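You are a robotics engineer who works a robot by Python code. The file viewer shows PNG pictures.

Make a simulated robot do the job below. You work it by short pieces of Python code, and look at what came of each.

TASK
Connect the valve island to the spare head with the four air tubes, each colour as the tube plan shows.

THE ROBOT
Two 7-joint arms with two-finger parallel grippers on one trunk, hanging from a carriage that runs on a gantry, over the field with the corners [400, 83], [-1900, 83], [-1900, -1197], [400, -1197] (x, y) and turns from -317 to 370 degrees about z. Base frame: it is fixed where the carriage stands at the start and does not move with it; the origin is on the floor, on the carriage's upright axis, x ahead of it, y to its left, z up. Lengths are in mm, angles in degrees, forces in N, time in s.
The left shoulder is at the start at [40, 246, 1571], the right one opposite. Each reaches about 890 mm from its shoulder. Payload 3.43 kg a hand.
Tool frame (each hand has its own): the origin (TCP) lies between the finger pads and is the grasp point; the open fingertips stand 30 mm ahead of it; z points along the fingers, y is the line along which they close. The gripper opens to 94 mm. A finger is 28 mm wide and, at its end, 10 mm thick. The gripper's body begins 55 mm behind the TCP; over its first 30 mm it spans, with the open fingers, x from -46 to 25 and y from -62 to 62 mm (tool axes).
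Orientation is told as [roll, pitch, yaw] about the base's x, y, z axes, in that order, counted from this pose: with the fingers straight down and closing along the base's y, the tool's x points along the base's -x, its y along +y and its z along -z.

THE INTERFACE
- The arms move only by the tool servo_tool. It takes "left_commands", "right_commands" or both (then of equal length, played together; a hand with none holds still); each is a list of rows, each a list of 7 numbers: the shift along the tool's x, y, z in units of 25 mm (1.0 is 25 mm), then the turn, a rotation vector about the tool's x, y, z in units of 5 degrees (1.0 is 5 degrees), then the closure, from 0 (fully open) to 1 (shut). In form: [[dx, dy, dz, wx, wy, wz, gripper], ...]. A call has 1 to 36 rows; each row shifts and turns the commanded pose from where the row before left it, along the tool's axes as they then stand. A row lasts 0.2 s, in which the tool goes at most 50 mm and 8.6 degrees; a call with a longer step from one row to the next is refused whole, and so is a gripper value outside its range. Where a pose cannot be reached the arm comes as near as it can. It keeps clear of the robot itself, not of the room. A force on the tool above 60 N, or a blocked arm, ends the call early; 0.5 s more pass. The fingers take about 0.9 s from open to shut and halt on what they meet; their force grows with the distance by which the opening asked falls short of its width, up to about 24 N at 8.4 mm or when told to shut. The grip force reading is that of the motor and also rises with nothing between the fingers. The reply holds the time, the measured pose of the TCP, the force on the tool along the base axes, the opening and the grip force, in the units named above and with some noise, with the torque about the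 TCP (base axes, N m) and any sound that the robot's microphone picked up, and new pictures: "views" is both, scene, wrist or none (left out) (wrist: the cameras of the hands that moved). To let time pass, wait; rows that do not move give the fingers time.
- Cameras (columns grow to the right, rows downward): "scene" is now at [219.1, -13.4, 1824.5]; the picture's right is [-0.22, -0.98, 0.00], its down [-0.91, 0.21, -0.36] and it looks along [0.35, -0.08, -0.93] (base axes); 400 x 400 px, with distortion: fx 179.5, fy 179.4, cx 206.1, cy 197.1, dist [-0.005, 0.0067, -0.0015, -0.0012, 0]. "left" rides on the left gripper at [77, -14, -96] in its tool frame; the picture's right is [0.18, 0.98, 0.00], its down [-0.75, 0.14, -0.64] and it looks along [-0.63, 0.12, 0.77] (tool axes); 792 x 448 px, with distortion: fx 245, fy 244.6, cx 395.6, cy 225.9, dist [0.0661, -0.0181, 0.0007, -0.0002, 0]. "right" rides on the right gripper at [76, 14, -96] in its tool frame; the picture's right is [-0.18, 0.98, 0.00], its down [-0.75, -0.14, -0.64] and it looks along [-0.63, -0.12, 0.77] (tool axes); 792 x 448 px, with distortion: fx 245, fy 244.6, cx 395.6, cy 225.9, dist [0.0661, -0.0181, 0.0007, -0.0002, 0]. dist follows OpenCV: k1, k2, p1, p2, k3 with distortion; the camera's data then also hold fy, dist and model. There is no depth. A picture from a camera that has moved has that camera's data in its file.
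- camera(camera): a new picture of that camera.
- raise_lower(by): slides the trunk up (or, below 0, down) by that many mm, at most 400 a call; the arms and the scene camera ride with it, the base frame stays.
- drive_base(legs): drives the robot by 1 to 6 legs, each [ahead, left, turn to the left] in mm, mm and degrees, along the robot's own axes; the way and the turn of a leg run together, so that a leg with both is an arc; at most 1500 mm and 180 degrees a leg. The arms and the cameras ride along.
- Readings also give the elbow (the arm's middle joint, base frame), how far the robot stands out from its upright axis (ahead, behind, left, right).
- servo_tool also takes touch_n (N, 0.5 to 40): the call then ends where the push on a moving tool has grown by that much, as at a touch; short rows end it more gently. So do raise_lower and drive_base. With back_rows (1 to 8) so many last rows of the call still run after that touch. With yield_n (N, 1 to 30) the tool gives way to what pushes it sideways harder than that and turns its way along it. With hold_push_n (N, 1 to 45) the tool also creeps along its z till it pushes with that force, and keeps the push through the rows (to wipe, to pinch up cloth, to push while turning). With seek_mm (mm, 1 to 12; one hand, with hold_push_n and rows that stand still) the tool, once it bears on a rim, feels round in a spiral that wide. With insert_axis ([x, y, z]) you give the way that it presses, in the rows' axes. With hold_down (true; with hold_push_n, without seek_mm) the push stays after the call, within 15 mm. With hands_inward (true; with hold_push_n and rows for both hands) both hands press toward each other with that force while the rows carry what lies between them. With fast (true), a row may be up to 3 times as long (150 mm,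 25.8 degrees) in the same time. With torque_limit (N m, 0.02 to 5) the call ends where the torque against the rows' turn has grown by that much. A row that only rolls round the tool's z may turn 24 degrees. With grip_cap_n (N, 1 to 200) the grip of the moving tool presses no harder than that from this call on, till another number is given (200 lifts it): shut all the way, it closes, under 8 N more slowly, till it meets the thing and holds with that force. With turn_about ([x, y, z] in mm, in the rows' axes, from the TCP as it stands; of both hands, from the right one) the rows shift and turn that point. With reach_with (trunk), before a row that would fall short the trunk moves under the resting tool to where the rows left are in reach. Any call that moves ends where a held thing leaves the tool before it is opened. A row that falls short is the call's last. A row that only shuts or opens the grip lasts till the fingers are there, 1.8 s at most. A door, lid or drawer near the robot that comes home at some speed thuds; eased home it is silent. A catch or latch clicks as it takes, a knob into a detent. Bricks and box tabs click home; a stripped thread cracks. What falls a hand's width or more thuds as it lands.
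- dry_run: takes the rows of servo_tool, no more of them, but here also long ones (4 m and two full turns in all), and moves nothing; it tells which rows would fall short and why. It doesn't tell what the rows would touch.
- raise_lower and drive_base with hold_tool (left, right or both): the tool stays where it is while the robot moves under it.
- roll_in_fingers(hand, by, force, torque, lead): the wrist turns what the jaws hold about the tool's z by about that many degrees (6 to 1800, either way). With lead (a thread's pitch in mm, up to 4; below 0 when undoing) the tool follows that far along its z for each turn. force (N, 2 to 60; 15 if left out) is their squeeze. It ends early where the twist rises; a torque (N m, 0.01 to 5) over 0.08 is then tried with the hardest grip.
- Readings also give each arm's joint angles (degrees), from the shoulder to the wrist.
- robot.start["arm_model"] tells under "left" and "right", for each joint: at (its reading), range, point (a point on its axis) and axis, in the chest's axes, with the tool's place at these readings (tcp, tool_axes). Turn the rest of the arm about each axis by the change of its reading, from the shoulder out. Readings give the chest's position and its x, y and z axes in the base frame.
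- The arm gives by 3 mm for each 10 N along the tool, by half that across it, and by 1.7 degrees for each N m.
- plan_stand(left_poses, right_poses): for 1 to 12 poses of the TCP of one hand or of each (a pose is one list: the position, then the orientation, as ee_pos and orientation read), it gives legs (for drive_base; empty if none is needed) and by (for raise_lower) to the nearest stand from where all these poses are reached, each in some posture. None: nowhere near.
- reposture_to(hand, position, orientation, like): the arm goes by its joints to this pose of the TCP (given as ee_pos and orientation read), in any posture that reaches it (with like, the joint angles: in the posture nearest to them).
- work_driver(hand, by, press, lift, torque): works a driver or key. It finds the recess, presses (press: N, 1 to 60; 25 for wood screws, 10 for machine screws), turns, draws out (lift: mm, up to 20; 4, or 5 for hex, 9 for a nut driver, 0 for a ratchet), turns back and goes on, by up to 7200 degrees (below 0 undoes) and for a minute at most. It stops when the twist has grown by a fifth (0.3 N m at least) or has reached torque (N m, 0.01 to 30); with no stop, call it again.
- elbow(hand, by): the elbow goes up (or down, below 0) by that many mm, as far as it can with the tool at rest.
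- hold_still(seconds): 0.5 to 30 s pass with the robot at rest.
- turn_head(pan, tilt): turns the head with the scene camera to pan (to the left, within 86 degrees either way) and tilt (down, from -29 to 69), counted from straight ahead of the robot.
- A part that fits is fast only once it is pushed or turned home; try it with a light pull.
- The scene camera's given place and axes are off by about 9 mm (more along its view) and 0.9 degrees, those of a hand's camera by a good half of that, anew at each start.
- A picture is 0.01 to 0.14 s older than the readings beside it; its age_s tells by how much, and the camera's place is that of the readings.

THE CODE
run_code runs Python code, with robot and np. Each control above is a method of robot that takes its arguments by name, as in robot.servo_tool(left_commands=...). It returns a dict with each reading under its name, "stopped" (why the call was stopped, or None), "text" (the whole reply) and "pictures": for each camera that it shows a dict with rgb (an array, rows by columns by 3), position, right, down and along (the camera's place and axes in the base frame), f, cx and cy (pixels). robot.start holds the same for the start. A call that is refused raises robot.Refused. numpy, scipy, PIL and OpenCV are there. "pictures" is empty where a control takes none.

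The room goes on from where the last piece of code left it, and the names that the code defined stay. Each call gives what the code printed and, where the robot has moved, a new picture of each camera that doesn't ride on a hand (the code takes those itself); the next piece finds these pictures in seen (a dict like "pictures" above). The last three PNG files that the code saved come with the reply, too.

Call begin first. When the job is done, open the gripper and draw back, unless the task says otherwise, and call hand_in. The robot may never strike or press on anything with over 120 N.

Request:
begin()

```text
The code runs in /workdir/runs/start0.
time_s: 0.0
left_ee_pos: [608.1, 202.8, 1187.6]
left_orientation: [0.0, 0.0, 0.0]
left_wrist_force: [0.2, -0.3, 0.4]
left_wrist_torque: [0.02, -0.02, -0.01]
left_gripper_width: 94.1
left_finger_force: 0.1
left_joint angles: [34.2, -4.2, 2.2, 71.4, -17.0, -106.2, 16.9]
left_elbow: [254.6, 219.8, 1308.7]
right_ee_pos: [577.3, -253.6, 1232.8]
right_orientation: [0.1, 0.0, 0.0]
right_wrist_force: [0.1, 0.6, 0.2]
right_wrist_torque: [-0.02, 0.0, 0.01]
right_gripper_width: 94.1
right_finger_force: 0.0
right_joint angles: [83.1, 32.8, -90.9, 70.0, -83.6, -3.8, 127.1]
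right_elbow: [341.8, -405.9, 1530.4]
trunk travel left (down, up): [-724.0, 57.0]
robot x, y, heading: [0.2, 2.5, -0.2]
stands out: [657.0, 94.0, 308.0, 474.0]
chest position: [-0.4, -0.2, 1571.6]
chest axes: [[1.0, 0.0, 0.0], [0.0, 1.0, 0.0], [0.0, 0.0, 1.0]]
head pan, tilt: [-12.7, 68.8]
at 0 s; pictures: scene
```

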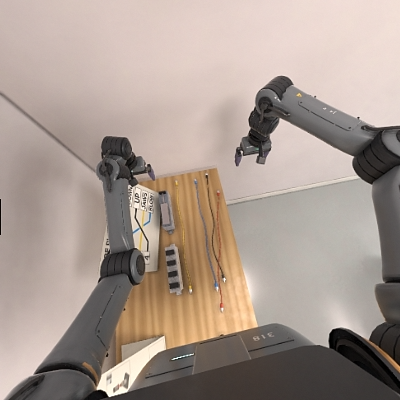

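```python
from PIL import Image
import cv2
print(robot.start.keys())
print(robot.start['arm_model'])
for c in ['scene','left','right']:
    r=robot.camera(camera=c)
    p=r['pictures'][c]
    print(c,{k:v for k,v in p.items() if k!='rgb'})
    im=Image.fromarray(p['rgb'])
    if c=='scene': im=im.resize((1200,1200),Image.LANCZOS)
    im.save(c+'.png')
print(r['text'])
```

```text
dict_keys(['stopped', 'text', 'time_s', 'left_ee_pos', 'left_orientation', 'left_wrist_force', 'left_wrist_torque', 'left_gripper_width', 'left_finger_force', 'left_joint angles', 'left_elbow', 'right_ee_pos', 'right_orientation', 'right_wrist_force', 'right_wrist_torque', 'right_gripper_width', 'right_finger_force', 'right_joint angles', 'right_elbow', 'trunk travel left (down, up)', 'robot x, y, heading', 'stands out', 'chest position', 'chest axes', 'head pan, tilt', 'pictures', 'arm_model'])
{'left': {'at': [34.23, -4.18, 2.21, 71.38, -17.02, -106.23, 16.91], 'range': [[-66.0, 170.0], [-23.0, 147.0], [-147.0, 147.0], [2.0, 144.0], [-84.0, 84.0], [-115.0, 115.0], [-172.0, 172.0]], 'point': [[40.0, 173.2, 0.0], [40.0, 246.2, 0.0], [97.0, 238.8, -83.8], [256.0, 222.7, -261.9], [537.0, 223.9, -216.2], [608.8, 202.1, -194.4], [608.8, 202.1, -249.4]], 'axis': [[0.0, -1.0, 0.0], [0.8268, 0.0, 0.5625], [-0.561, 0.0728, 0.8246], [-0.0091, -0.9966, 0.0818], [-0.2674, 0.0813, 0.9601], [-0.2908, -0.9568, 0.0], [-0.0001, 0.0, 1.0]], 'slides': [False, False, False, False, False, False, False], 'tcp': [608.9, 202.1, -384.4], 'tool_axes': [[-1.0, -0.0001, -0.0001], [-0.0001, 1.0, 0.0], [0.0001, 0.0, -1.0]]}, 'right': {'at': [83.1, 32.82, -90.94, 70.02, -83.65, -3.85, 127.07], 'range': [[-66.0, 170.0], [-23.0, 147.0], [-147.0, 147.0], [2.0, 144.0], [-84.0, 84.0], [-115.0, 115.0], [-172.0, 172.0]], 'point':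 [[40.0, -173.2, 0.0], [40.0, -246.2, 0.0], [124.8, -301.3, -10.2], [339.4, -403.5, -36.8], [581.5, -257.4, -70.3], [578.3, -253.2, -148.3], [578.2, -253.2, -203.3]], 'axis': [[0.0, -1.0, 0.0], [-0.1202, 0.0, -0.9927], [0.8343, -0.542, -0.101], [0.129, 0.0138, 0.9915], [0.6009, -0.7965, -0.0671], [0.7983, 0.6023, -0.0006], [-0.0005, -0.0003, -1.0]], 'slides': [False, False, False, False, False, False, False], 'tcp': [578.2, -253.3, -338.3], 'tool_axes': [[-1.0, 0.0006, 0.0005], [0.0006, 1.0, -0.0003], [-0.0005, -0.0003, -1.0]]}}
scene {'position': array([ 219.1,  -13.4, 1824.5]), 'right': array([-0.2201, -0.9755,  0.    ]), 'down': array([-0.9092,  0.2052, -0.3624]), 'along': array([ 0.3535, -0.0798, -0.932 ]), 'f': 179.5, 'cx': 206.1, 'cy': 197.1, 'fy': 179.4, 'dist': array([-0.005 ,  0.0067, -0.0015, -0.0012,  0.    ]), 'model': 'radial', 'age_s': 0.108}
left {'position': array([ 532.4,  188.9, 1282.7]), 'right': array([-1.835e-01,  9.830e-01, -2.000e-04]), 'down': array([0.7539, 0.1408, 0.6418]), 'along': array([ 0.6309,  0.1176, -0.767 ]), 'f': 245.0, 'cx': 395.6, 'cy': 225.9, 'fy': 244.6, 'dist': array([ 0.0661, -0.0181,  0.0007, -0.0002,  0.    ]), 'model': 'radial', 'age_s': 0.101}
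right {'position': array([ 502. , -239.1, 1329.3]), 'right': array([ 0.1852,  0.9827, -0.0016]), 'down': array([ 0.7543, -0.1411,  0.6413]), 'along': array([ 0.63  , -0.1199, -0.7673]), 'f': 245.0, 'cx': 395.6, 'cy': 225.9, 'fy': 244.6, 'dist': array([ 0.0661, -0.0181,  0.0007, -0.0002,  0.    ]), 'model': 'radial', 'age_s': 0.115}
taken
at 0 s; pictures: scene.png, left.png, right.png
```

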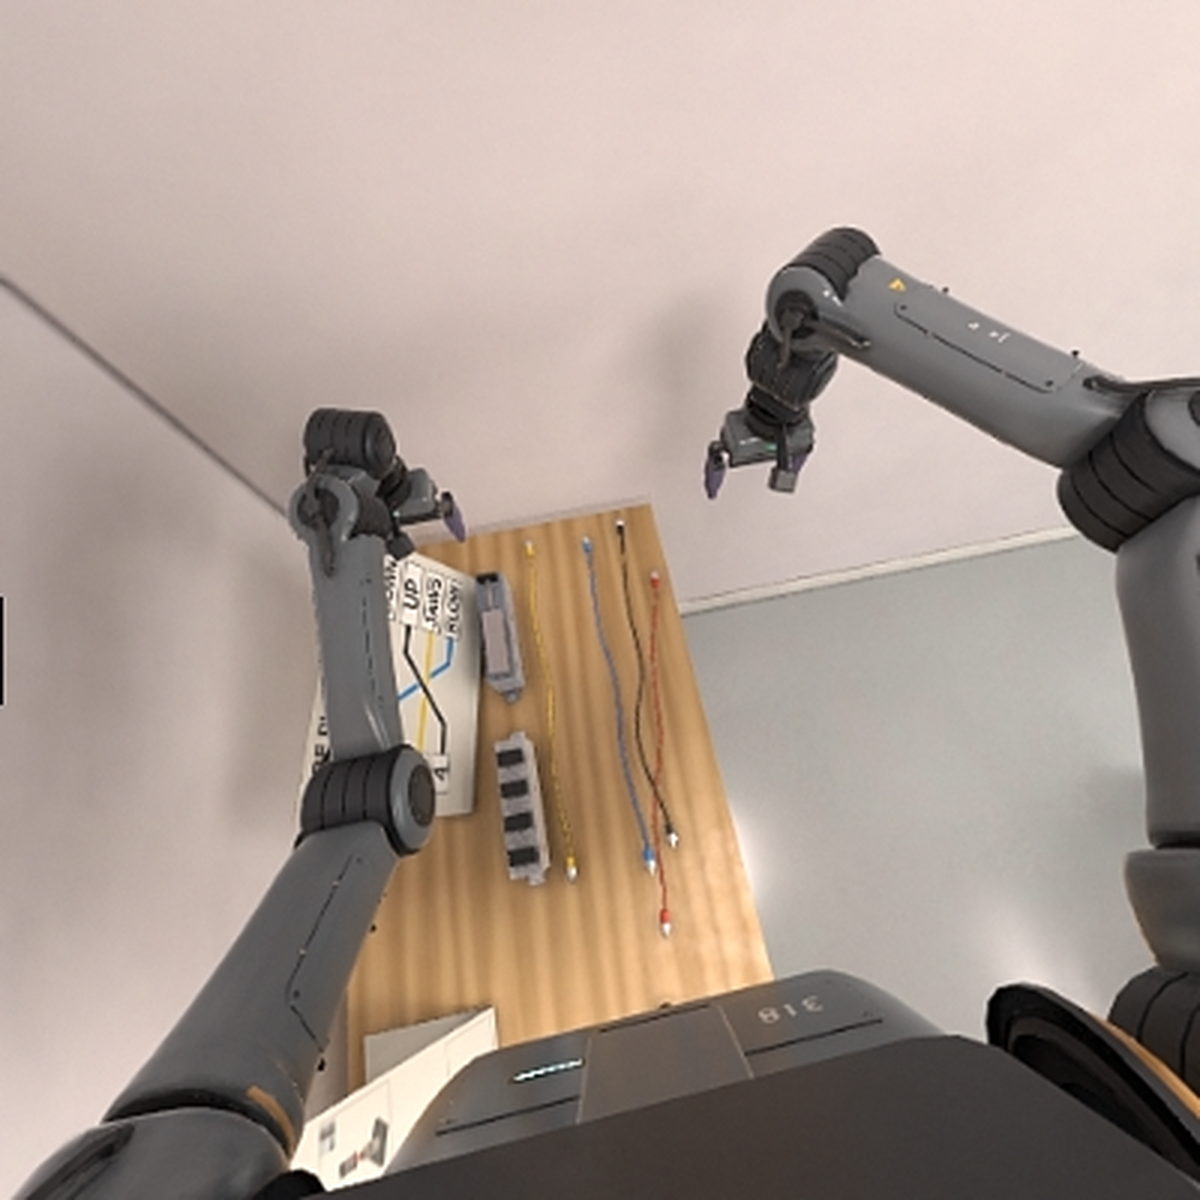

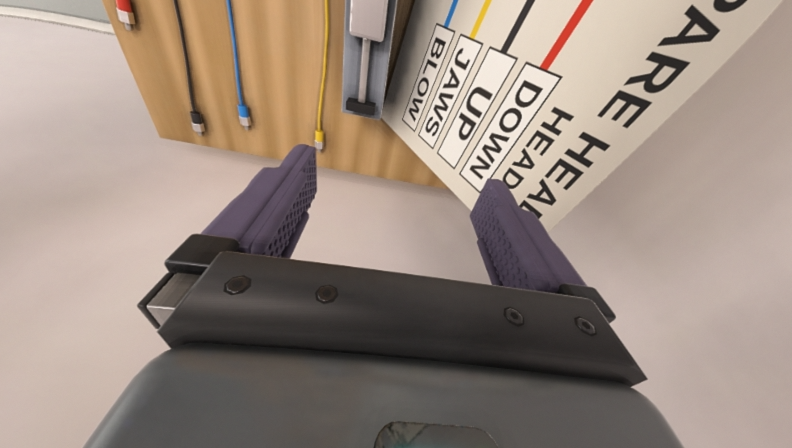

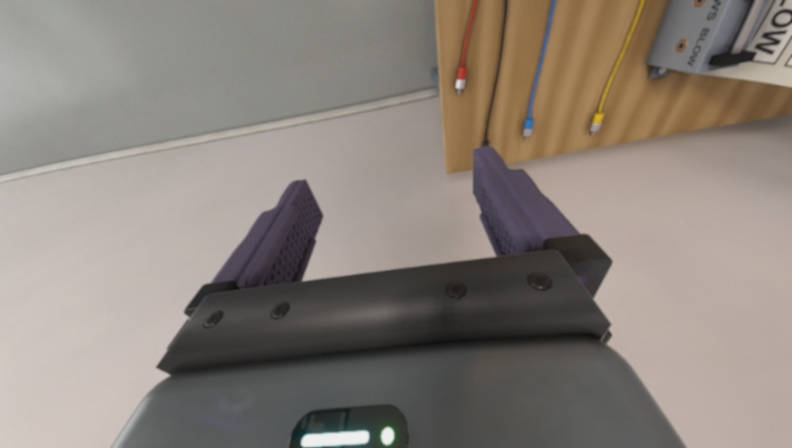

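```python
from scipy.spatial.transform import Rotation as Rot
def ray(p,u,v):
    K=np.array([[p['f'],0,p['cx']],[0,p['fy'],p['cy']],[0,0,1]])
    q=cv2.undistortPointsIter(np.array([[[u,v]]],float),K,np.array(p['dist'],float),None,None,(3,100,1e-9))[0,0]
    d=q[0]*np.array(p['right'])+q[1]*np.array(p['down'])+np.array(p['along'])
    return np.array(p['position'],float),d/np.linalg.norm(d)
def proj(p,X):
    X=np.atleast_2d(np.array(X,float))-p['position']
    c=np.stack([X@p['right'],X@p['down'],X@p['along']],1)
    K=np.array([[p['f'],0,p['cx']],[0,p['fy'],p['cy']],[0,0,1]])
    return cv2.projectPoints(c,np.zeros(3),np.zeros(3),K,np.array(p['dist'],float))[0][:,0]
def tri(obs):
    A=np.zeros((3,3));b=np.zeros(3);rs=[]
    for p,u,v in obs:
        o,d=ray(p,u,v);M=np.eye(3)-np.outer(d,d);A+=M;b+=M@o;rs.append((o,M))
    X=np.linalg.solve(A,b)
    return X,[round(float(np.linalg.norm(M@(X-o))),2) for o,M in rs]
def onz(p,u,v,z):
    o,d=ray(p,u,v);return o+d*(z-o[2])/d[2]
def save(p,name,s=1,box=None):
    im=Image.fromarray(p['rgb'])
    if box: im=im.crop(box)
    if s!=1: im=im.resize((int(im.width*s),int(im.height*s)),Image.LANCZOS)
    im.save(name+'.png')
def cam(c): return robot.camera(camera=c)['pictures'][c]
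np.set_printoptions(precision=1,suppress=True)
S0=cam('scene');L0=cam('left');R0=cam('right')
print('yellow tip',tri([(S0,529/3,546/3),(L0,319,142),(R0,596,124)]))
print('blue tip',tri([(S0,587/3,545/3),(L0,245,115),(R0,528,126)]))
print('corner',tri([(S0,650/3,503/3),(L0,160,137),(R0,446,173)]))
for i,(pan,tilt) in enumerate([(80,55),(-80,50),(0,10)]):
    r=robot.turn_head(pan=pan,tilt=tilt)
    save(r['pictures']['scene'],f'h{i}',2)
    print({k:v for k,v in r['pictures']['scene'].items() if k in('position','along')})
```

```text
yellow tip (array([717.3,  75.3, 861.8]), [19.67, 13.42, 7.71])
blue tip (array([698.8, -39. , 854.5]), [18.38, 10.28, 9.82])
corner (array([ 771.5, -189.8,  842.8]), [15.81, 6.36, 10.64])
{'position': array([ 173.8,   78.1, 1841.4]), 'along': array([ 0.1,  0.6, -0.8])}
{'position': array([ 175.1,  -84. , 1848.7]), 'along': array([ 0.1, -0.6, -0.8])}
{'position': array([ 265.6,    0. , 1918. ]), 'along': array([ 1. ,  0. , -0.2])}
at 7 s; pictures: scene, h0.png, h1.png, h2.png
```

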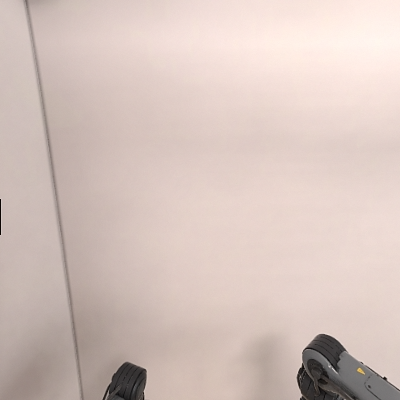

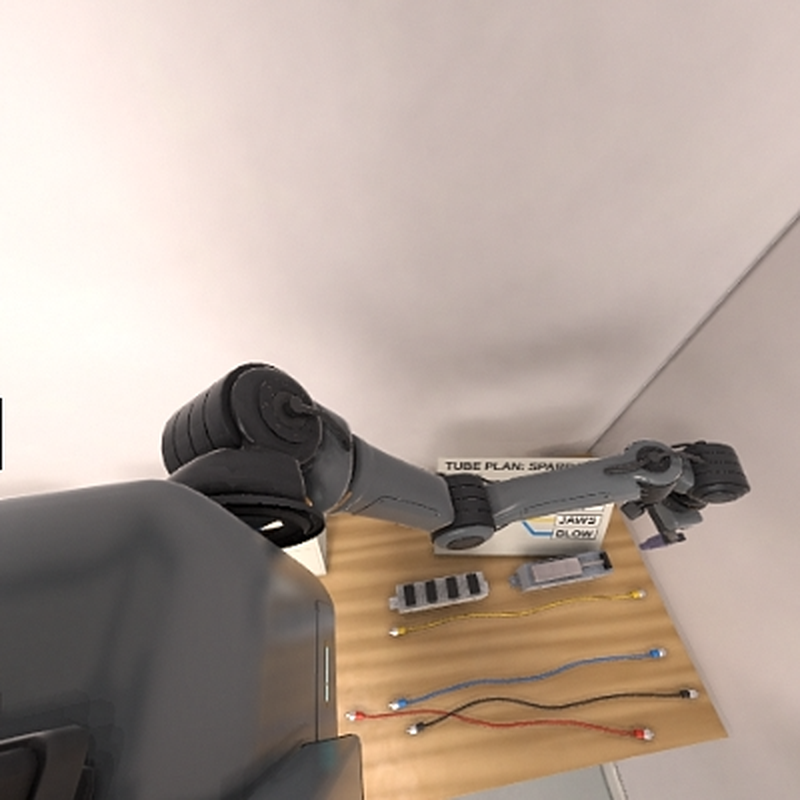

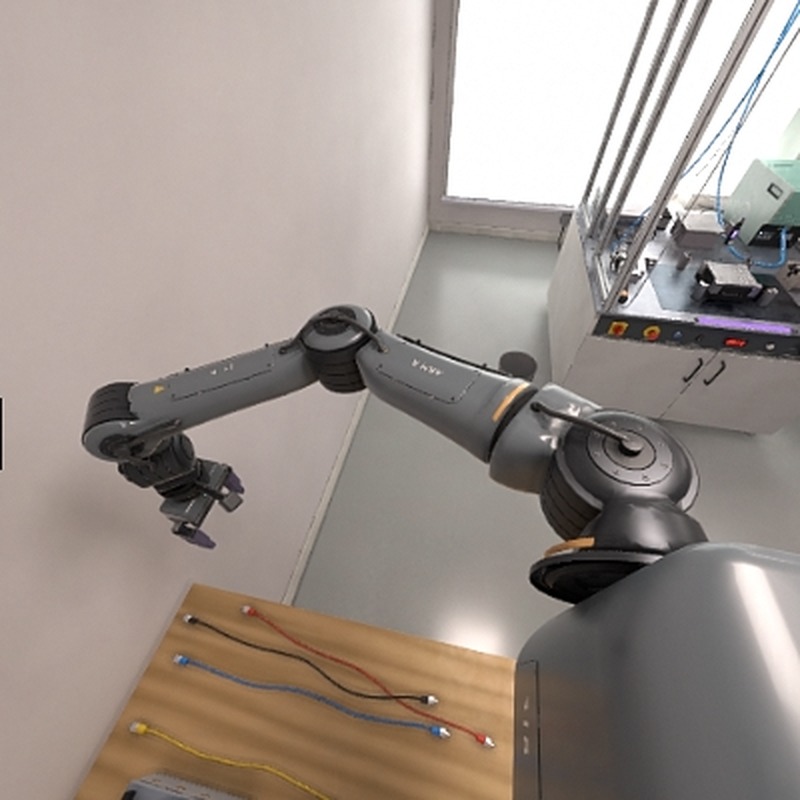

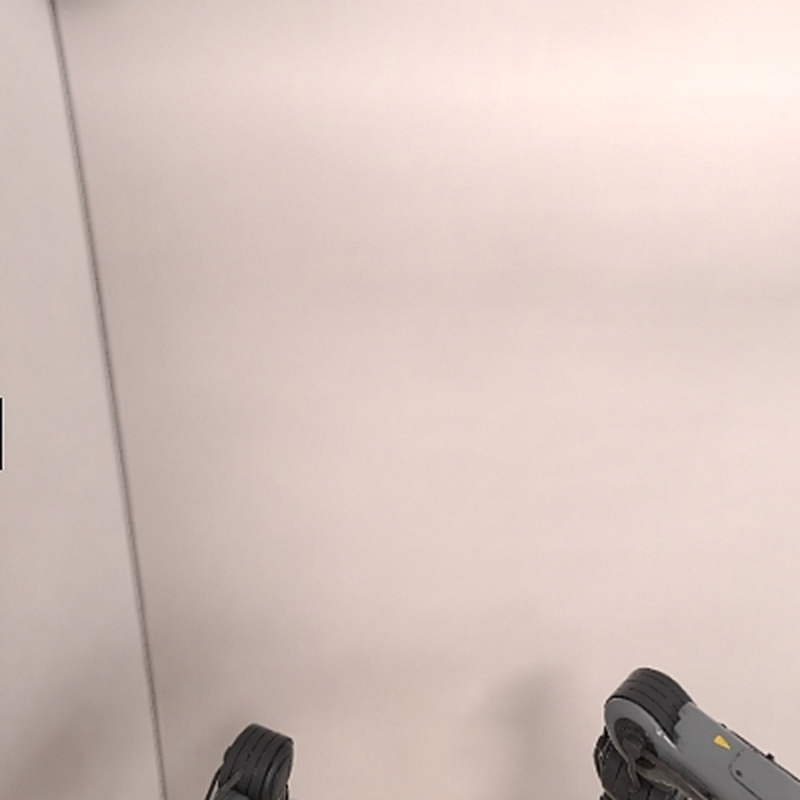

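```python
r=robot.turn_head(pan=0,tilt=50)
r=robot.drive_base(legs=[[-80,-650,0],[0,0,90]])
print(r['text'])
S1=r['pictures']['scene'];save(S1,'s',3)
```

```text
time_s: 15.8
left_ee_pos: [-285.3, -18.0, 1186.6]
left_orientation: [0.0, 0.0, 89.8]
left_wrist_force: [-0.2, 1.0, -0.2]
left_wrist_torque: [0.04, -0.01, 0.04]
left_gripper_width: 94.1
left_finger_force: 0.0
left_joint angles: [34.2, -4.2, 2.2, 71.4, -17.0, -106.2, 16.9]
left_elbow: [-305.7, -373.3, 1309.6]
right_ee_pos: [170.0, -52.6, 1232.8]
right_orientation: [0.0, 0.1, 89.7]
right_wrist_force: [1.2, 0.5, -0.1]
right_wrist_torque: [0.01, 0.0, -0.01]
right_gripper_width: 94.1
right_finger_force: 0.0
right_joint angles: [83.1, 32.8, -90.9, 70.0, -83.7, -3.9, 127.1]
right_elbow: [319.6, -292.9, 1533.6]
trunk travel left (down, up): [-724.0, 57.0]
robot x, y, heading: [-89.0, -629.0, 89.9]
stands out: [657.0, 94.0, 307.0, 474.0]
chest position: [-84.7, -629.8, 1570.7]
chest axes: [[0.0039, 1.0, 0.0], [-1.0, 0.0039, -0.0001], [-0.0001, 0.0, 1.0]]
head pan, tilt: [0.0, 50.0]
at 16 s; pictures: scene, s.png
```

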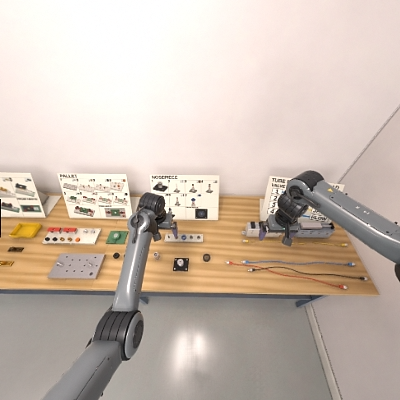

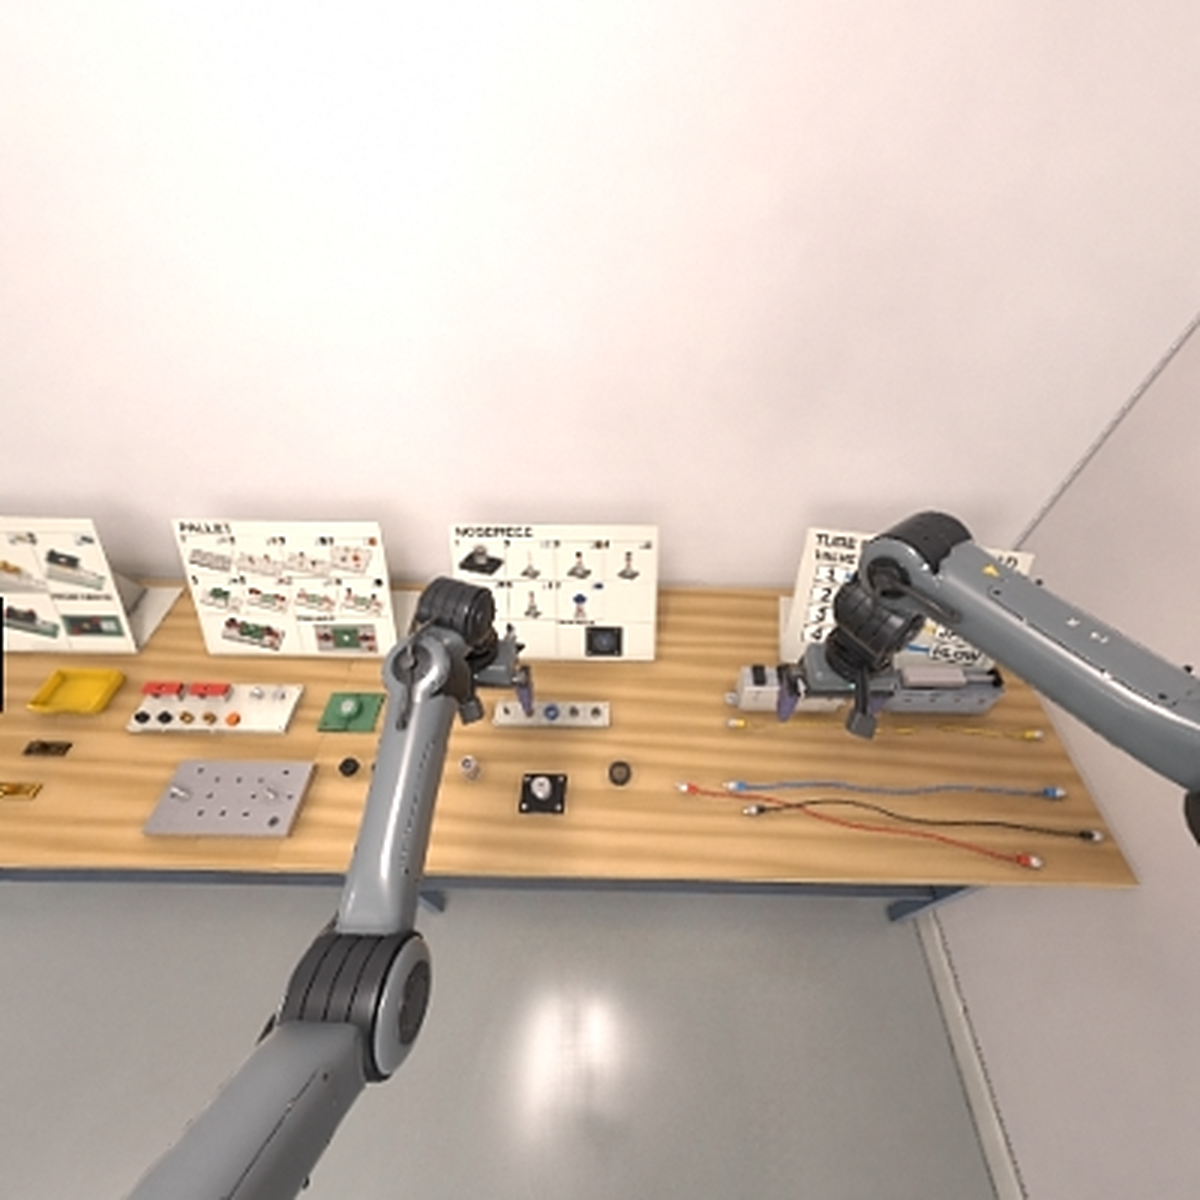

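```python
RB=np.diag([-1.,1,-1])
def o2R(o): return Rot.from_euler('xyz',o,degrees=True).as_matrix()@RB
def R2o(R): return Rot.from_matrix(R@RB).as_euler('xyz',degrees=True)
ST={}
def upd(r):
    ST.update({k:v for k,v in r.items() if k not in('pictures',)}); return r
def pose(h): return np.array(ST[h+'_ee_pos'],float),o2R(ST[h+'_orientation'])
def show(h=None):
    for a in ([h] if h else ['left','right']):
        print(a,'pos',ST[a+'_ee_pos'],'ori',ST[a+'_orientation'],'F',ST[a+'_wrist_force'],'w',ST[a+'_gripper_width'],'gf',ST[a+'_finger_force'],'\n   q',ST[a+'_joint angles'],'elb',ST[a+'_elbow'])
    print('stopped:',ST.get('stopped'),'t',ST['time_s'])
upd(r)
r=upd(robot.elbow(hand='right',by=-200))
show();print(ST['stands out'])
```

```text
left pos [-285.7, -18.0, 1186.7] ori [0.0, 0.0, 89.8] F [-0.3, 0.4, 0.0] w 94.1 gf 0.0 
   q [34.2, -4.2, 2.2, 71.4, -17.0, -106.2, 16.9] elb [-305.7, -373.3, 1309.6]
right pos [169.7, -52.5, 1232.7] ori [0.0, 0.1, 89.8] F [-0.2, 0.8, -0.1] w 94.1 gf 0.1 
   q [83.1, 32.8, -90.9, 70.0, -83.6, -3.8, 127.1] elb [319.3, -291.5, 1536.2]
stopped: None t 16.2
[657.0, 94.0, 308.0, 474.0]
at 16 s; pictures: scene
```

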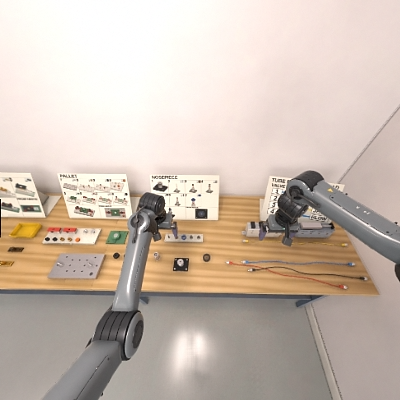

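```python
print(r['text'][:300])
AM=robot.start['arm_model']
def fk(h,q,pts=False):
    m=AM[h];R=np.eye(3);t=np.zeros(3);P=[]
    for i in range(7):
        p=np.array(m['point'][i]);a=np.array(m['axis'][i]);a=a/np.linalg.norm(a)
        P.append(R@p+t)
        Ri=Rot.from_rotvec(a*np.radians(q[i]-m['at'][i])).as_matrix()
        t=t+R@(p-Ri@p);R=R@Ri
    pos=R@np.array(m['tcp'])+t;Rt=R@np.array(m['tool_axes']).T
    return (pos,Rt,np.array(P)) if pts else (pos,Rt)
def chest(): return np.array(ST['chest position']),np.array(ST['chest axes']).T
from scipy.optimize import least_squares
def ik(h,pos,R,q0,ch=None,wq=0.02):
    c,C=ch if ch is not None else chest()
    pl=C.T@(np.array(pos)-c);Rl=C.T@R
    rg=np.array(AM[h]['range'])
    def f(q):
        p,Rr=fk(h,q)
        return np.r_[p-pl,Rot.from_matrix(Rr@Rl.T).as_rotvec()*300,wq*(q-q0)]
    s=least_squares(f,np.clip(q0,rg[:,0]+3.1,rg[:,1]-3.1),bounds=(rg[:,0]+3,rg[:,1]-3))
    P=fk(h,s.x,True)[2]@C.T+c
    return s.x,np.linalg.norm(s.fun[:6]),P
p,R=pose('right')
for q0 in ([34,0,0,71,0,-100,0],[34,0,0,71,0,100,0],[34,10,0,71,-17,100,17]):
    print(ik('right',p,R,np.array(q0,float)))
```

```text
time_s: 16.2
left_ee_pos: [-285.7, -18.0, 1186.7]
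left_orientation: [0.0, 0.0, 89.8]
left_wrist_force: [-0.3, 0.4, 0.0]
left_wrist_torque: [0.0, 0.01, -0.01]
left_gripper_width: 94.1
left_finger_force: 0.0
left_joint angles: [34.2, -4.2, 2.2, 71.4, -17.0, -106.2, 16.9]
left_elbow: [-305.7, -373.3, 1
(array([  30. ,    0.3,    0.6,   84. ,   -0. , -112. ,   -0.7]), np.float64(17.571762460330618), array([[  88.5, -590.4, 1570.7],
       [ 161.5, -590.7, 1570.7],
       [ 162.3, -539.8, 1482.7],
       [ 164.4, -394.1, 1293.1],
       [ 168.6, -122.8, 1379.6],
       [ 169.7,  -51.4, 1411.5],
       [ 169.7,  -49.4, 1356.5]]))
(array([ 72.1, -20. ,  23.6, 141. , -33.4, 112. ,  -5.7]), np.float64(667.646526547288), array([[  88.5, -590.4, 1570.7],
       [ 161.5, -590.7, 1570.7],
       [ 127.1, -499.7, 1541.4],
       [  58.5, -274.5, 1498.9],
       [ 202.8, -370.6, 1724.8],
       [ 198.4, -406.6, 1794.1],
       [ 195.4, -442.1, 1752.2]]))
(array([ 76.2, -11.8, 144. ,   5. , -81. , 112. , 109.1]), np.float64(134.6886533630831), array([[  88.5, -590.4, 1570.7],
       [ 161.5, -590.7, 1570.7],
       [ 141.2, -494. , 1547. ],
       [ 111.8, -270.8, 1466.2],
       [  51. ,    0.6, 1405.1],
       [ 110.5,   35.1, 1442.4],
       [ 124.9,   17.7, 1392.2]]))
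at 16 s; pictures: none, as the robot has not moved
```

```python
tp=[170,-80,1200];to=[0,-30,90]
q,e,P=ik('right',tp,o2R(to),np.array([30,0,0,80,0,-80,0.]))
print(q,e,P)
r=upd(robot.reposture_to(hand='right',position=tp,orientation=to,like=list(map(float,q))))
show();print(ST['stands out'])
```

```text
[  7.6  -0.7   1.7 107.7  -0.8 -85.2  -1.2] 0.004025088057408157 [[  88.5 -590.4 1570.7]
 [ 161.5 -590.7 1570.7]
 [ 160.3 -577.3 1470. ]
 [ 158.3 -515.  1239. ]
 [ 168.3 -245.8 1331.2]
 [ 170.  -175.1 1364.5]
 [ 169.9 -147.5 1316.9]]
left pos [-285.6, -18.0, 1186.7] ori [0.0, 0.0, 89.8] F [0.3, 0.5, -0.1] w 94.1 gf 0.1 
   q [34.2, -4.2, 2.2, 71.4, -17.1, -106.2, 17.0] elb [-307.5, -371.7, 1307.5]
right pos [169.5, -80.7, 1199.6] ori [-0.3, -30.0, 90.2] F [-0.1, -0.1, 0.0] w 94.1 gf 0.0 
   q [7.4, -0.4, 3.0, 107.7, -7.9, -84.9, 4.5] elb [161.8, -515.0, 1242.2]
stopped: None t 19.8
[657.0, 94.0, 308.0, 316.0]
at 20 s; pictures: scene
```

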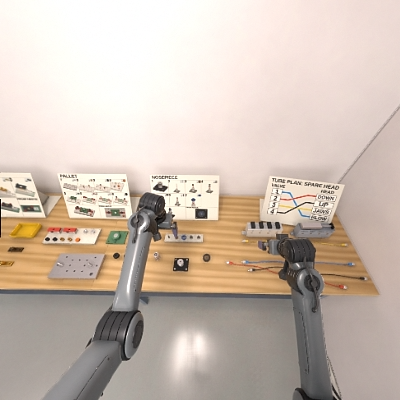

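```python
r=upd(robot.drive_base(legs=[[0,-400,0]]))
show();print(ST['robot x, y, heading'])
S2=r['pictures']['scene'];save(S2,'s',5,(110,140,350,320))
R2=cam('right');L2=cam('left')
def saver(p,name,s=1,box=None):
    im=Image.fromarray(p['rgb'])
    if box: im=im.crop(box)
    im=im.resize((int(im.width*s),int(im.height*s)),Image.LANCZOS).rotate(180)
    im.save(name+'.png')
saver(R2,'r',2);saver(L2,'l',2)
```

```text
left pos [111.0, -21.4, 1187.6] ori [-0.1, 0.0, 89.7] F [0.3, 0.6, 0.5] w 94.1 gf 0.0 
   q [34.2, -4.2, 2.2, 71.4, -17.1, -106.2, 17.0] elb [90.6, -373.4, 1313.4]
right pos [566.7, -82.4, 1199.5] ori [-0.3, -30.3, 90.0] F [-0.2, 0.5, -0.5] w 94.1 gf 0.1 
   q [7.5, -0.3, 2.8, 107.6, -7.8, -84.9, 4.7] elb [555.2, -518.4, 1240.6]
stopped: None t 22.5
[311.6, -632.3, 89.7]
at 23 s; pictures: scene, s.png, r.png, l.png
```

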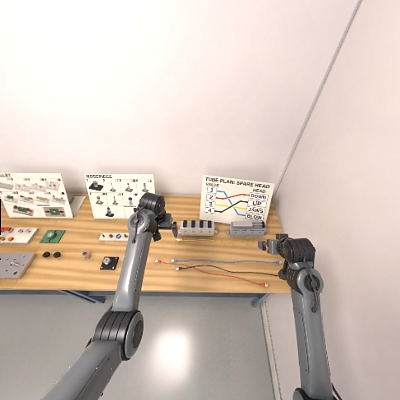

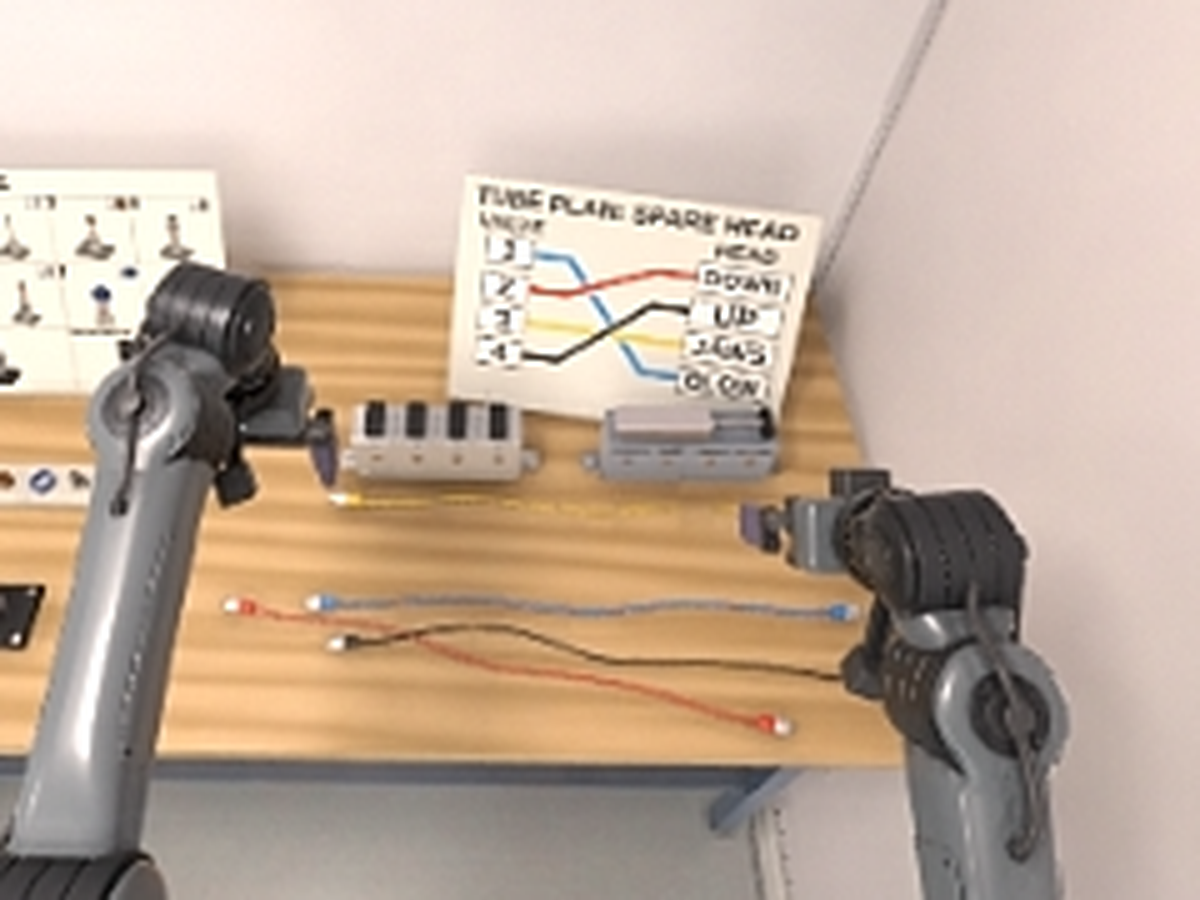

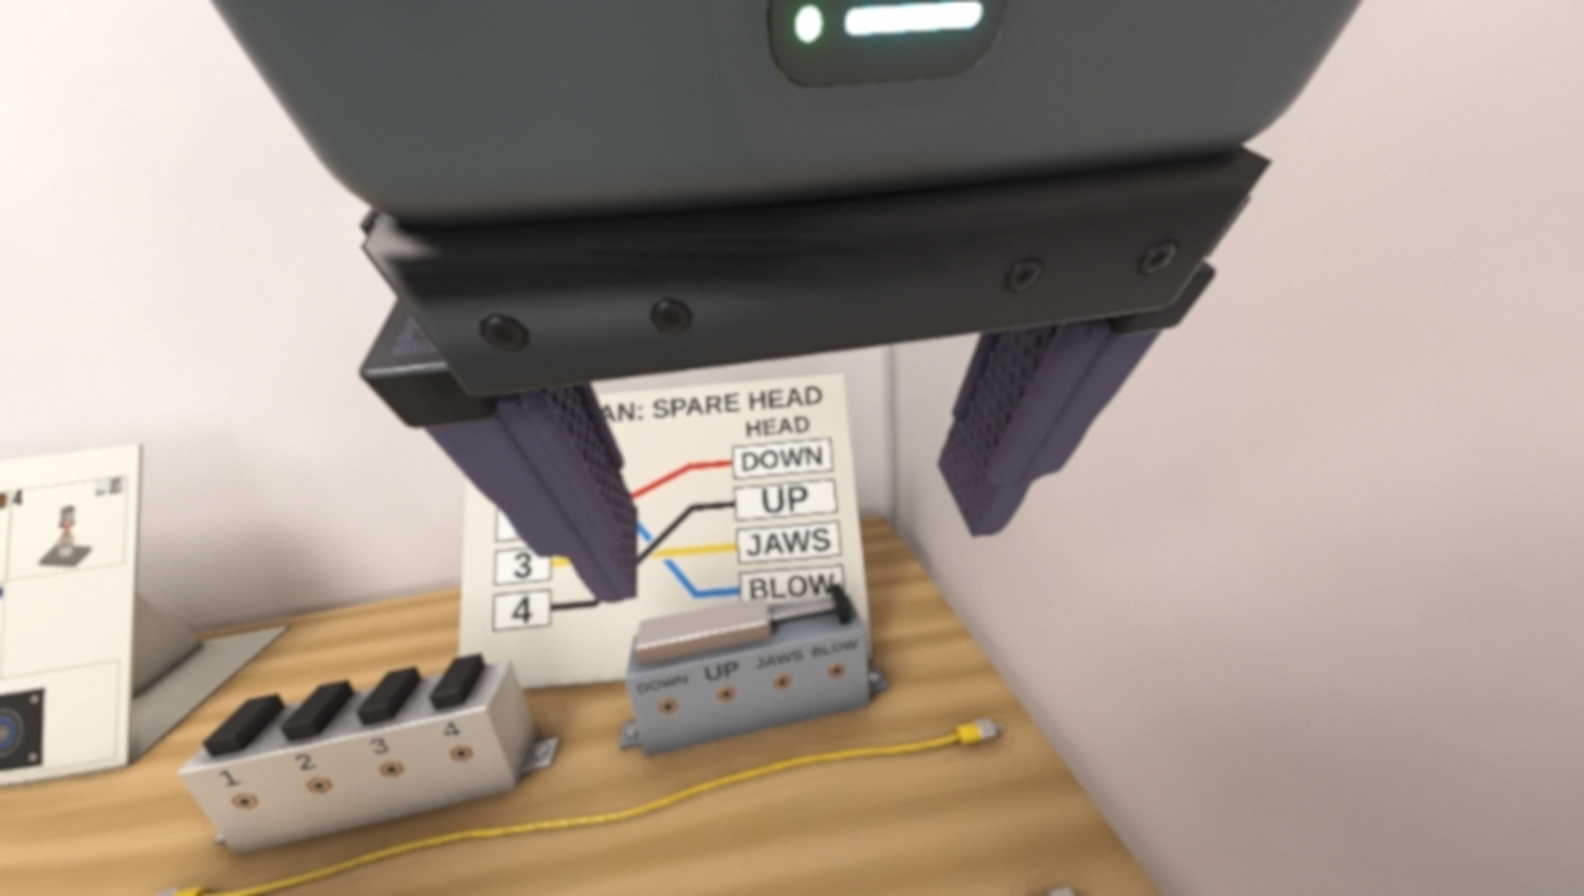

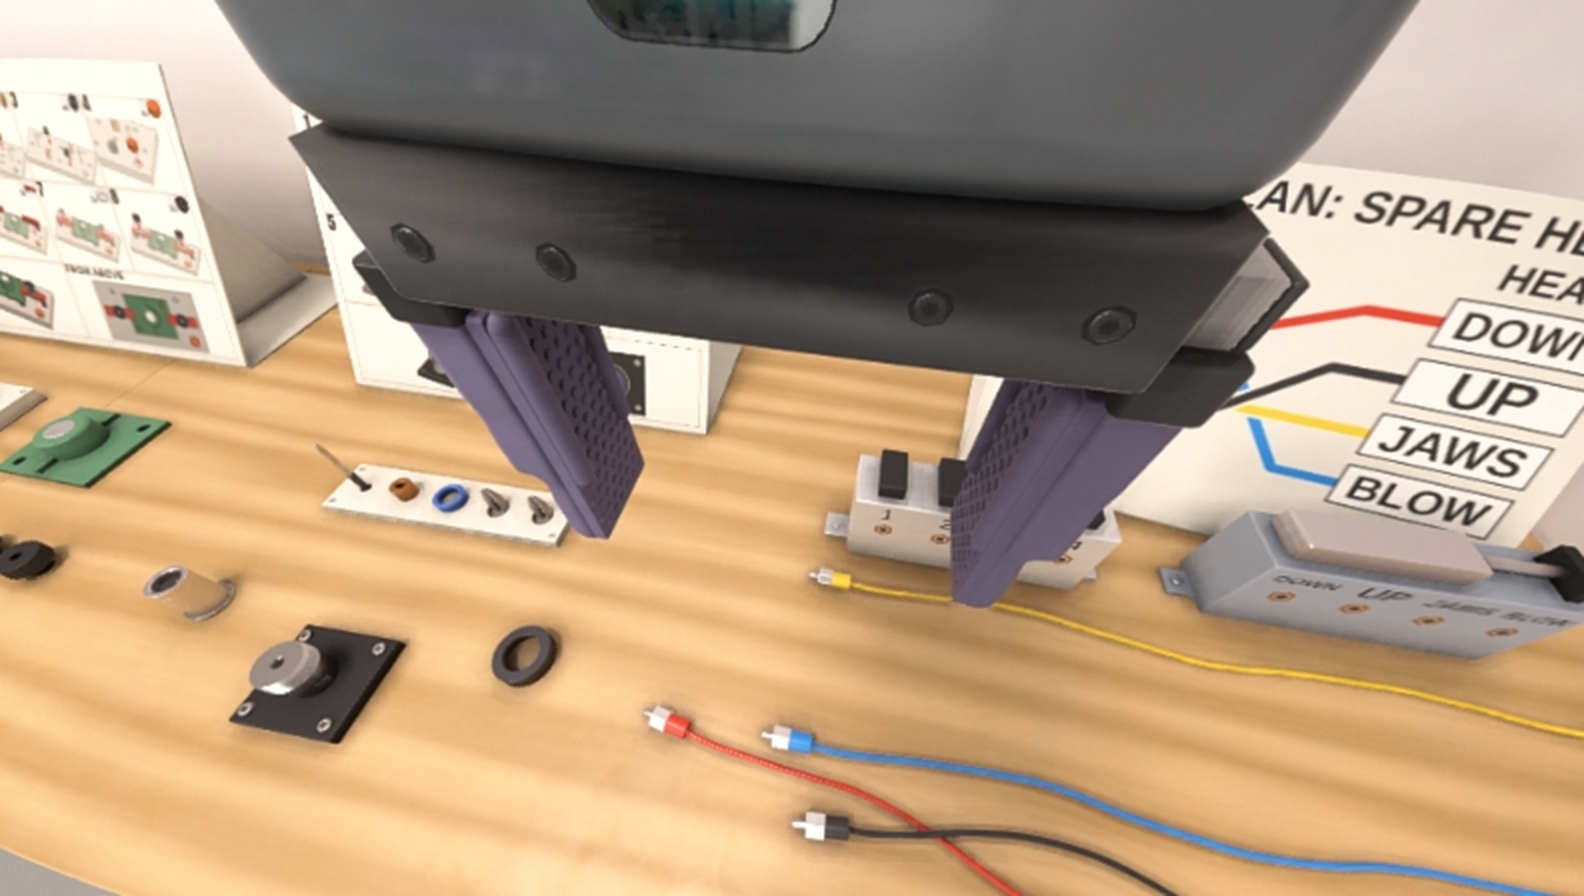

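```python
G={'left':0.,'right':0.}
def mkrows(p0,R0,p1,R1,g,step=30,ast=6,n=None):
    rv=Rot.from_matrix(R0.T@R1).as_rotvec()
    d=np.array(p1,float)-p0
    if n is None: n=int(max(1,np.ceil(np.linalg.norm(d)/step),np.ceil(np.degrees(np.linalg.norm(rv))/ast)))
    rows=[];R=R0.copy()
    for i in range(n):
        rows.append([*map(float,R.T@(d/n)/25),*map(float,np.degrees(rv/n)/5),float(g)])
        R=R@Rot.from_rotvec(rv/n).as_matrix()
    return rows
def servo(h,rows,**k):
    k.setdefault('views','none')
    for i in range(0,len(rows),36):
        r=upd(robot.servo_tool(**{h+'_commands':rows[i:i+36]},**k))
        if r['stopped']: print('STOPPED',r['stopped']);break
    return r
def asR(o): 
    o=np.array(o,float); return o if o.shape==(3,3) else o2R(o)
def move(h,p=None,o=None,g=None,step=30,ast=6,**k):
    p0,R0=pose(h)
    if g is not None: G[h]=g
    p1=p0 if p is None else np.array(p,float);R1=R0 if o is None else asR(o)
    r=servo(h,mkrows(p0,R0,p1,R1,G[h],step,ast),**k)
    p2,R2_=pose(h)
    e=np.linalg.norm(p2-p1);ea=np.degrees(Rot.from_matrix(R2_.T@R1).magnitude())
    if (e>3 or ea>1.5) and 'touch_n' not in k: print('!! off target',h,p2-p1,ea)
    return r
def un(u,v,s=2,W=792,H=448): return (W-(u+0.5)/s-0.5,H-(v+0.5)/s-0.5)
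pr={'1':((245,801),(883,529)),'2':((319,785),(940,539)),'DOWN':((668,706),(1281,596)),'UP':((726,693),(1354,608)),'JAWS':((782,681),(1428,620)),'BLOW':((837,670),(1502,632))}
for k,(a,b) in pr.items(): print(k,tri([(R2,*un(*a)),(L2,*un(*b))]))
for k,a in {'redL':(667,722),'blueL':(790,740),'blackL':(826,827),'yelL':(832,578)}.items(): print(k,onz(L2,*un(*a),858))
for k,a in {'yelR':(980,731),'cardTR':(843,375),'wall':(890,520),'wall2':(1160,890)}.items(): print(k,onz(R2,*un(*a),858))
```

```text
1 (array([166.2, 135.7, 900.5]), [0.96, 0.96])
2 (array([215.2, 134.9, 901. ]), [1.34, 1.34])
DOWN (array([470.2, 133.8, 902.3]), [2.29, 2.29])
UP (array([518.4, 133.6, 902.7]), [2.57, 2.57])
JAWS (array([566.7, 133.6, 902.7]), [2.8, 2.8])
BLOW (array([615.5, 133.6, 902.3]), [3.03, 3.03])
redL [ 18.9 -33.9 858. ]
blueL [112.2 -29.3 858. ]
blackL [144.6 -73.1 858. ]
yelL [127.6 100.9 858. ]
yelR [725.1  90.7 858. ]
cardTR [ 972.  1447.1  858. ]
wall [777.1 444.4 858. ]
wall2 [774.2 -29.1 858. ]
at 23 s; pictures: none, as the robot has not moved
```

```python
move('left',[150,-60,1130],[0,-20,90])
move('right',[540,-60,1130],[0,-20,90])
show()
r=upd(robot.drive_base(legs=[[170,-40,0]],hold_tool='both'))
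show();print(ST['robot x, y, heading'],ST['chest position'],ST['stands out'])
```

```text
left pos [151.6, -61.0, 1130.5] ori [0.3, -19.9, 89.9] F [-0.1, 0.1, 0.4] w 94.1 gf 0.0 
   q [15.6, 2.8, -12.2, 89.5, -14.6, -84.5, 27.2] elb [55.7, -468.5, 1252.9]
right pos [540.7, -61.3, 1128.9] ori [-0.4, -19.5, 90.0] F [0.1, -0.3, -0.3] w 94.1 gf 0.0 
   q [13.7, 1.0, -2.9, 90.6, -5.3, -84.6, 8.0] elb [562.5, -483.0, 1250.2]
stopped: None t 24.8
left pos [148.1, -59.8, 1129.2] ori [0.4, -19.9, 90.1] F [0.1, -0.3, 0.5] w 94.1 gf 0.1 
   q [-13.9, 6.2, -6.8, 121.4, -16.0, -86.9, 25.3] elb [73.4, -471.4, 1237.7]
right pos [539.5, -59.1, 1129.9] ori [-0.3, -19.6, 90.1] F [-0.1, 0.4, 0.2] w 94.1 gf 0.0 
   q [-12.1, 9.6, -14.8, 120.6, -0.9, -87.5, 18.1] elb [648.2, -463.0, 1234.8]
stopped: None t 29.1
[349.7, -460.6, 89.8] [349.7, -459.2, 1571.3] [425.0, 94.0, 336.0, 359.0]
at 29 s; pictures: scene
```

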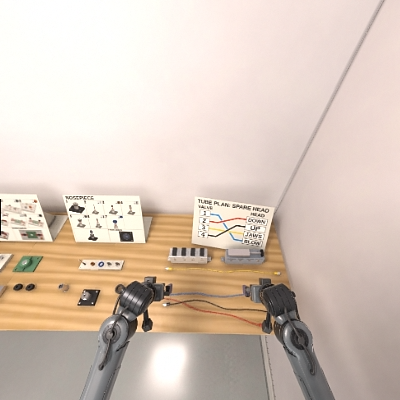

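```python
r=upd(robot.raise_lower(by=-100))
r=upd(robot.turn_head(pan=0,tilt=60))
move('left',[240,20,980],[0,-25,90])
move('right',[540,20,980],[0,-25,90])
show();print(ST['chest position'],ST['stands out'])
VW=[]
def snap(h,keep=True):
    r=robot.camera(camera=h);p=r['pictures'][h];p['h']=h
    p['tp'],p['tR']=pose(h)
    if keep: VW.append(p)
    return p
a=snap('left');b=snap('right');saver(a,'l',2);saver(b,'r',2)
print(robot.camera(camera='left').keys())
```

```text
left pos [240.0, 20.7, 979.8] ori [0.0, -25.3, 90.2] F [0.7, -0.1, -0.5] w 94.1 gf 0.0 
   q [6.0, 15.0, -33.5, 99.8, -4.5, -75.6, 41.0] elb [31.2, -358.9, 1144.8]
right pos [540.1, 19.7, 981.1] ori [0.0, -24.9, 90.1] F [-0.6, 0.1, -0.1] w 94.1 gf 0.0 
   q [-3.2, 8.3, -15.1, 103.1, -0.4, -73.8, 17.3] elb [640.7, -411.7, 1133.8]
stopped: None t 35.0
[351.1, -459.0, 1470.2] [506.0, 94.0, 392.0, 351.0]
dict_keys(['stopped', 'text', 'taken', 'pictures'])
at 35 s; pictures: scene, l.png, r.png
```

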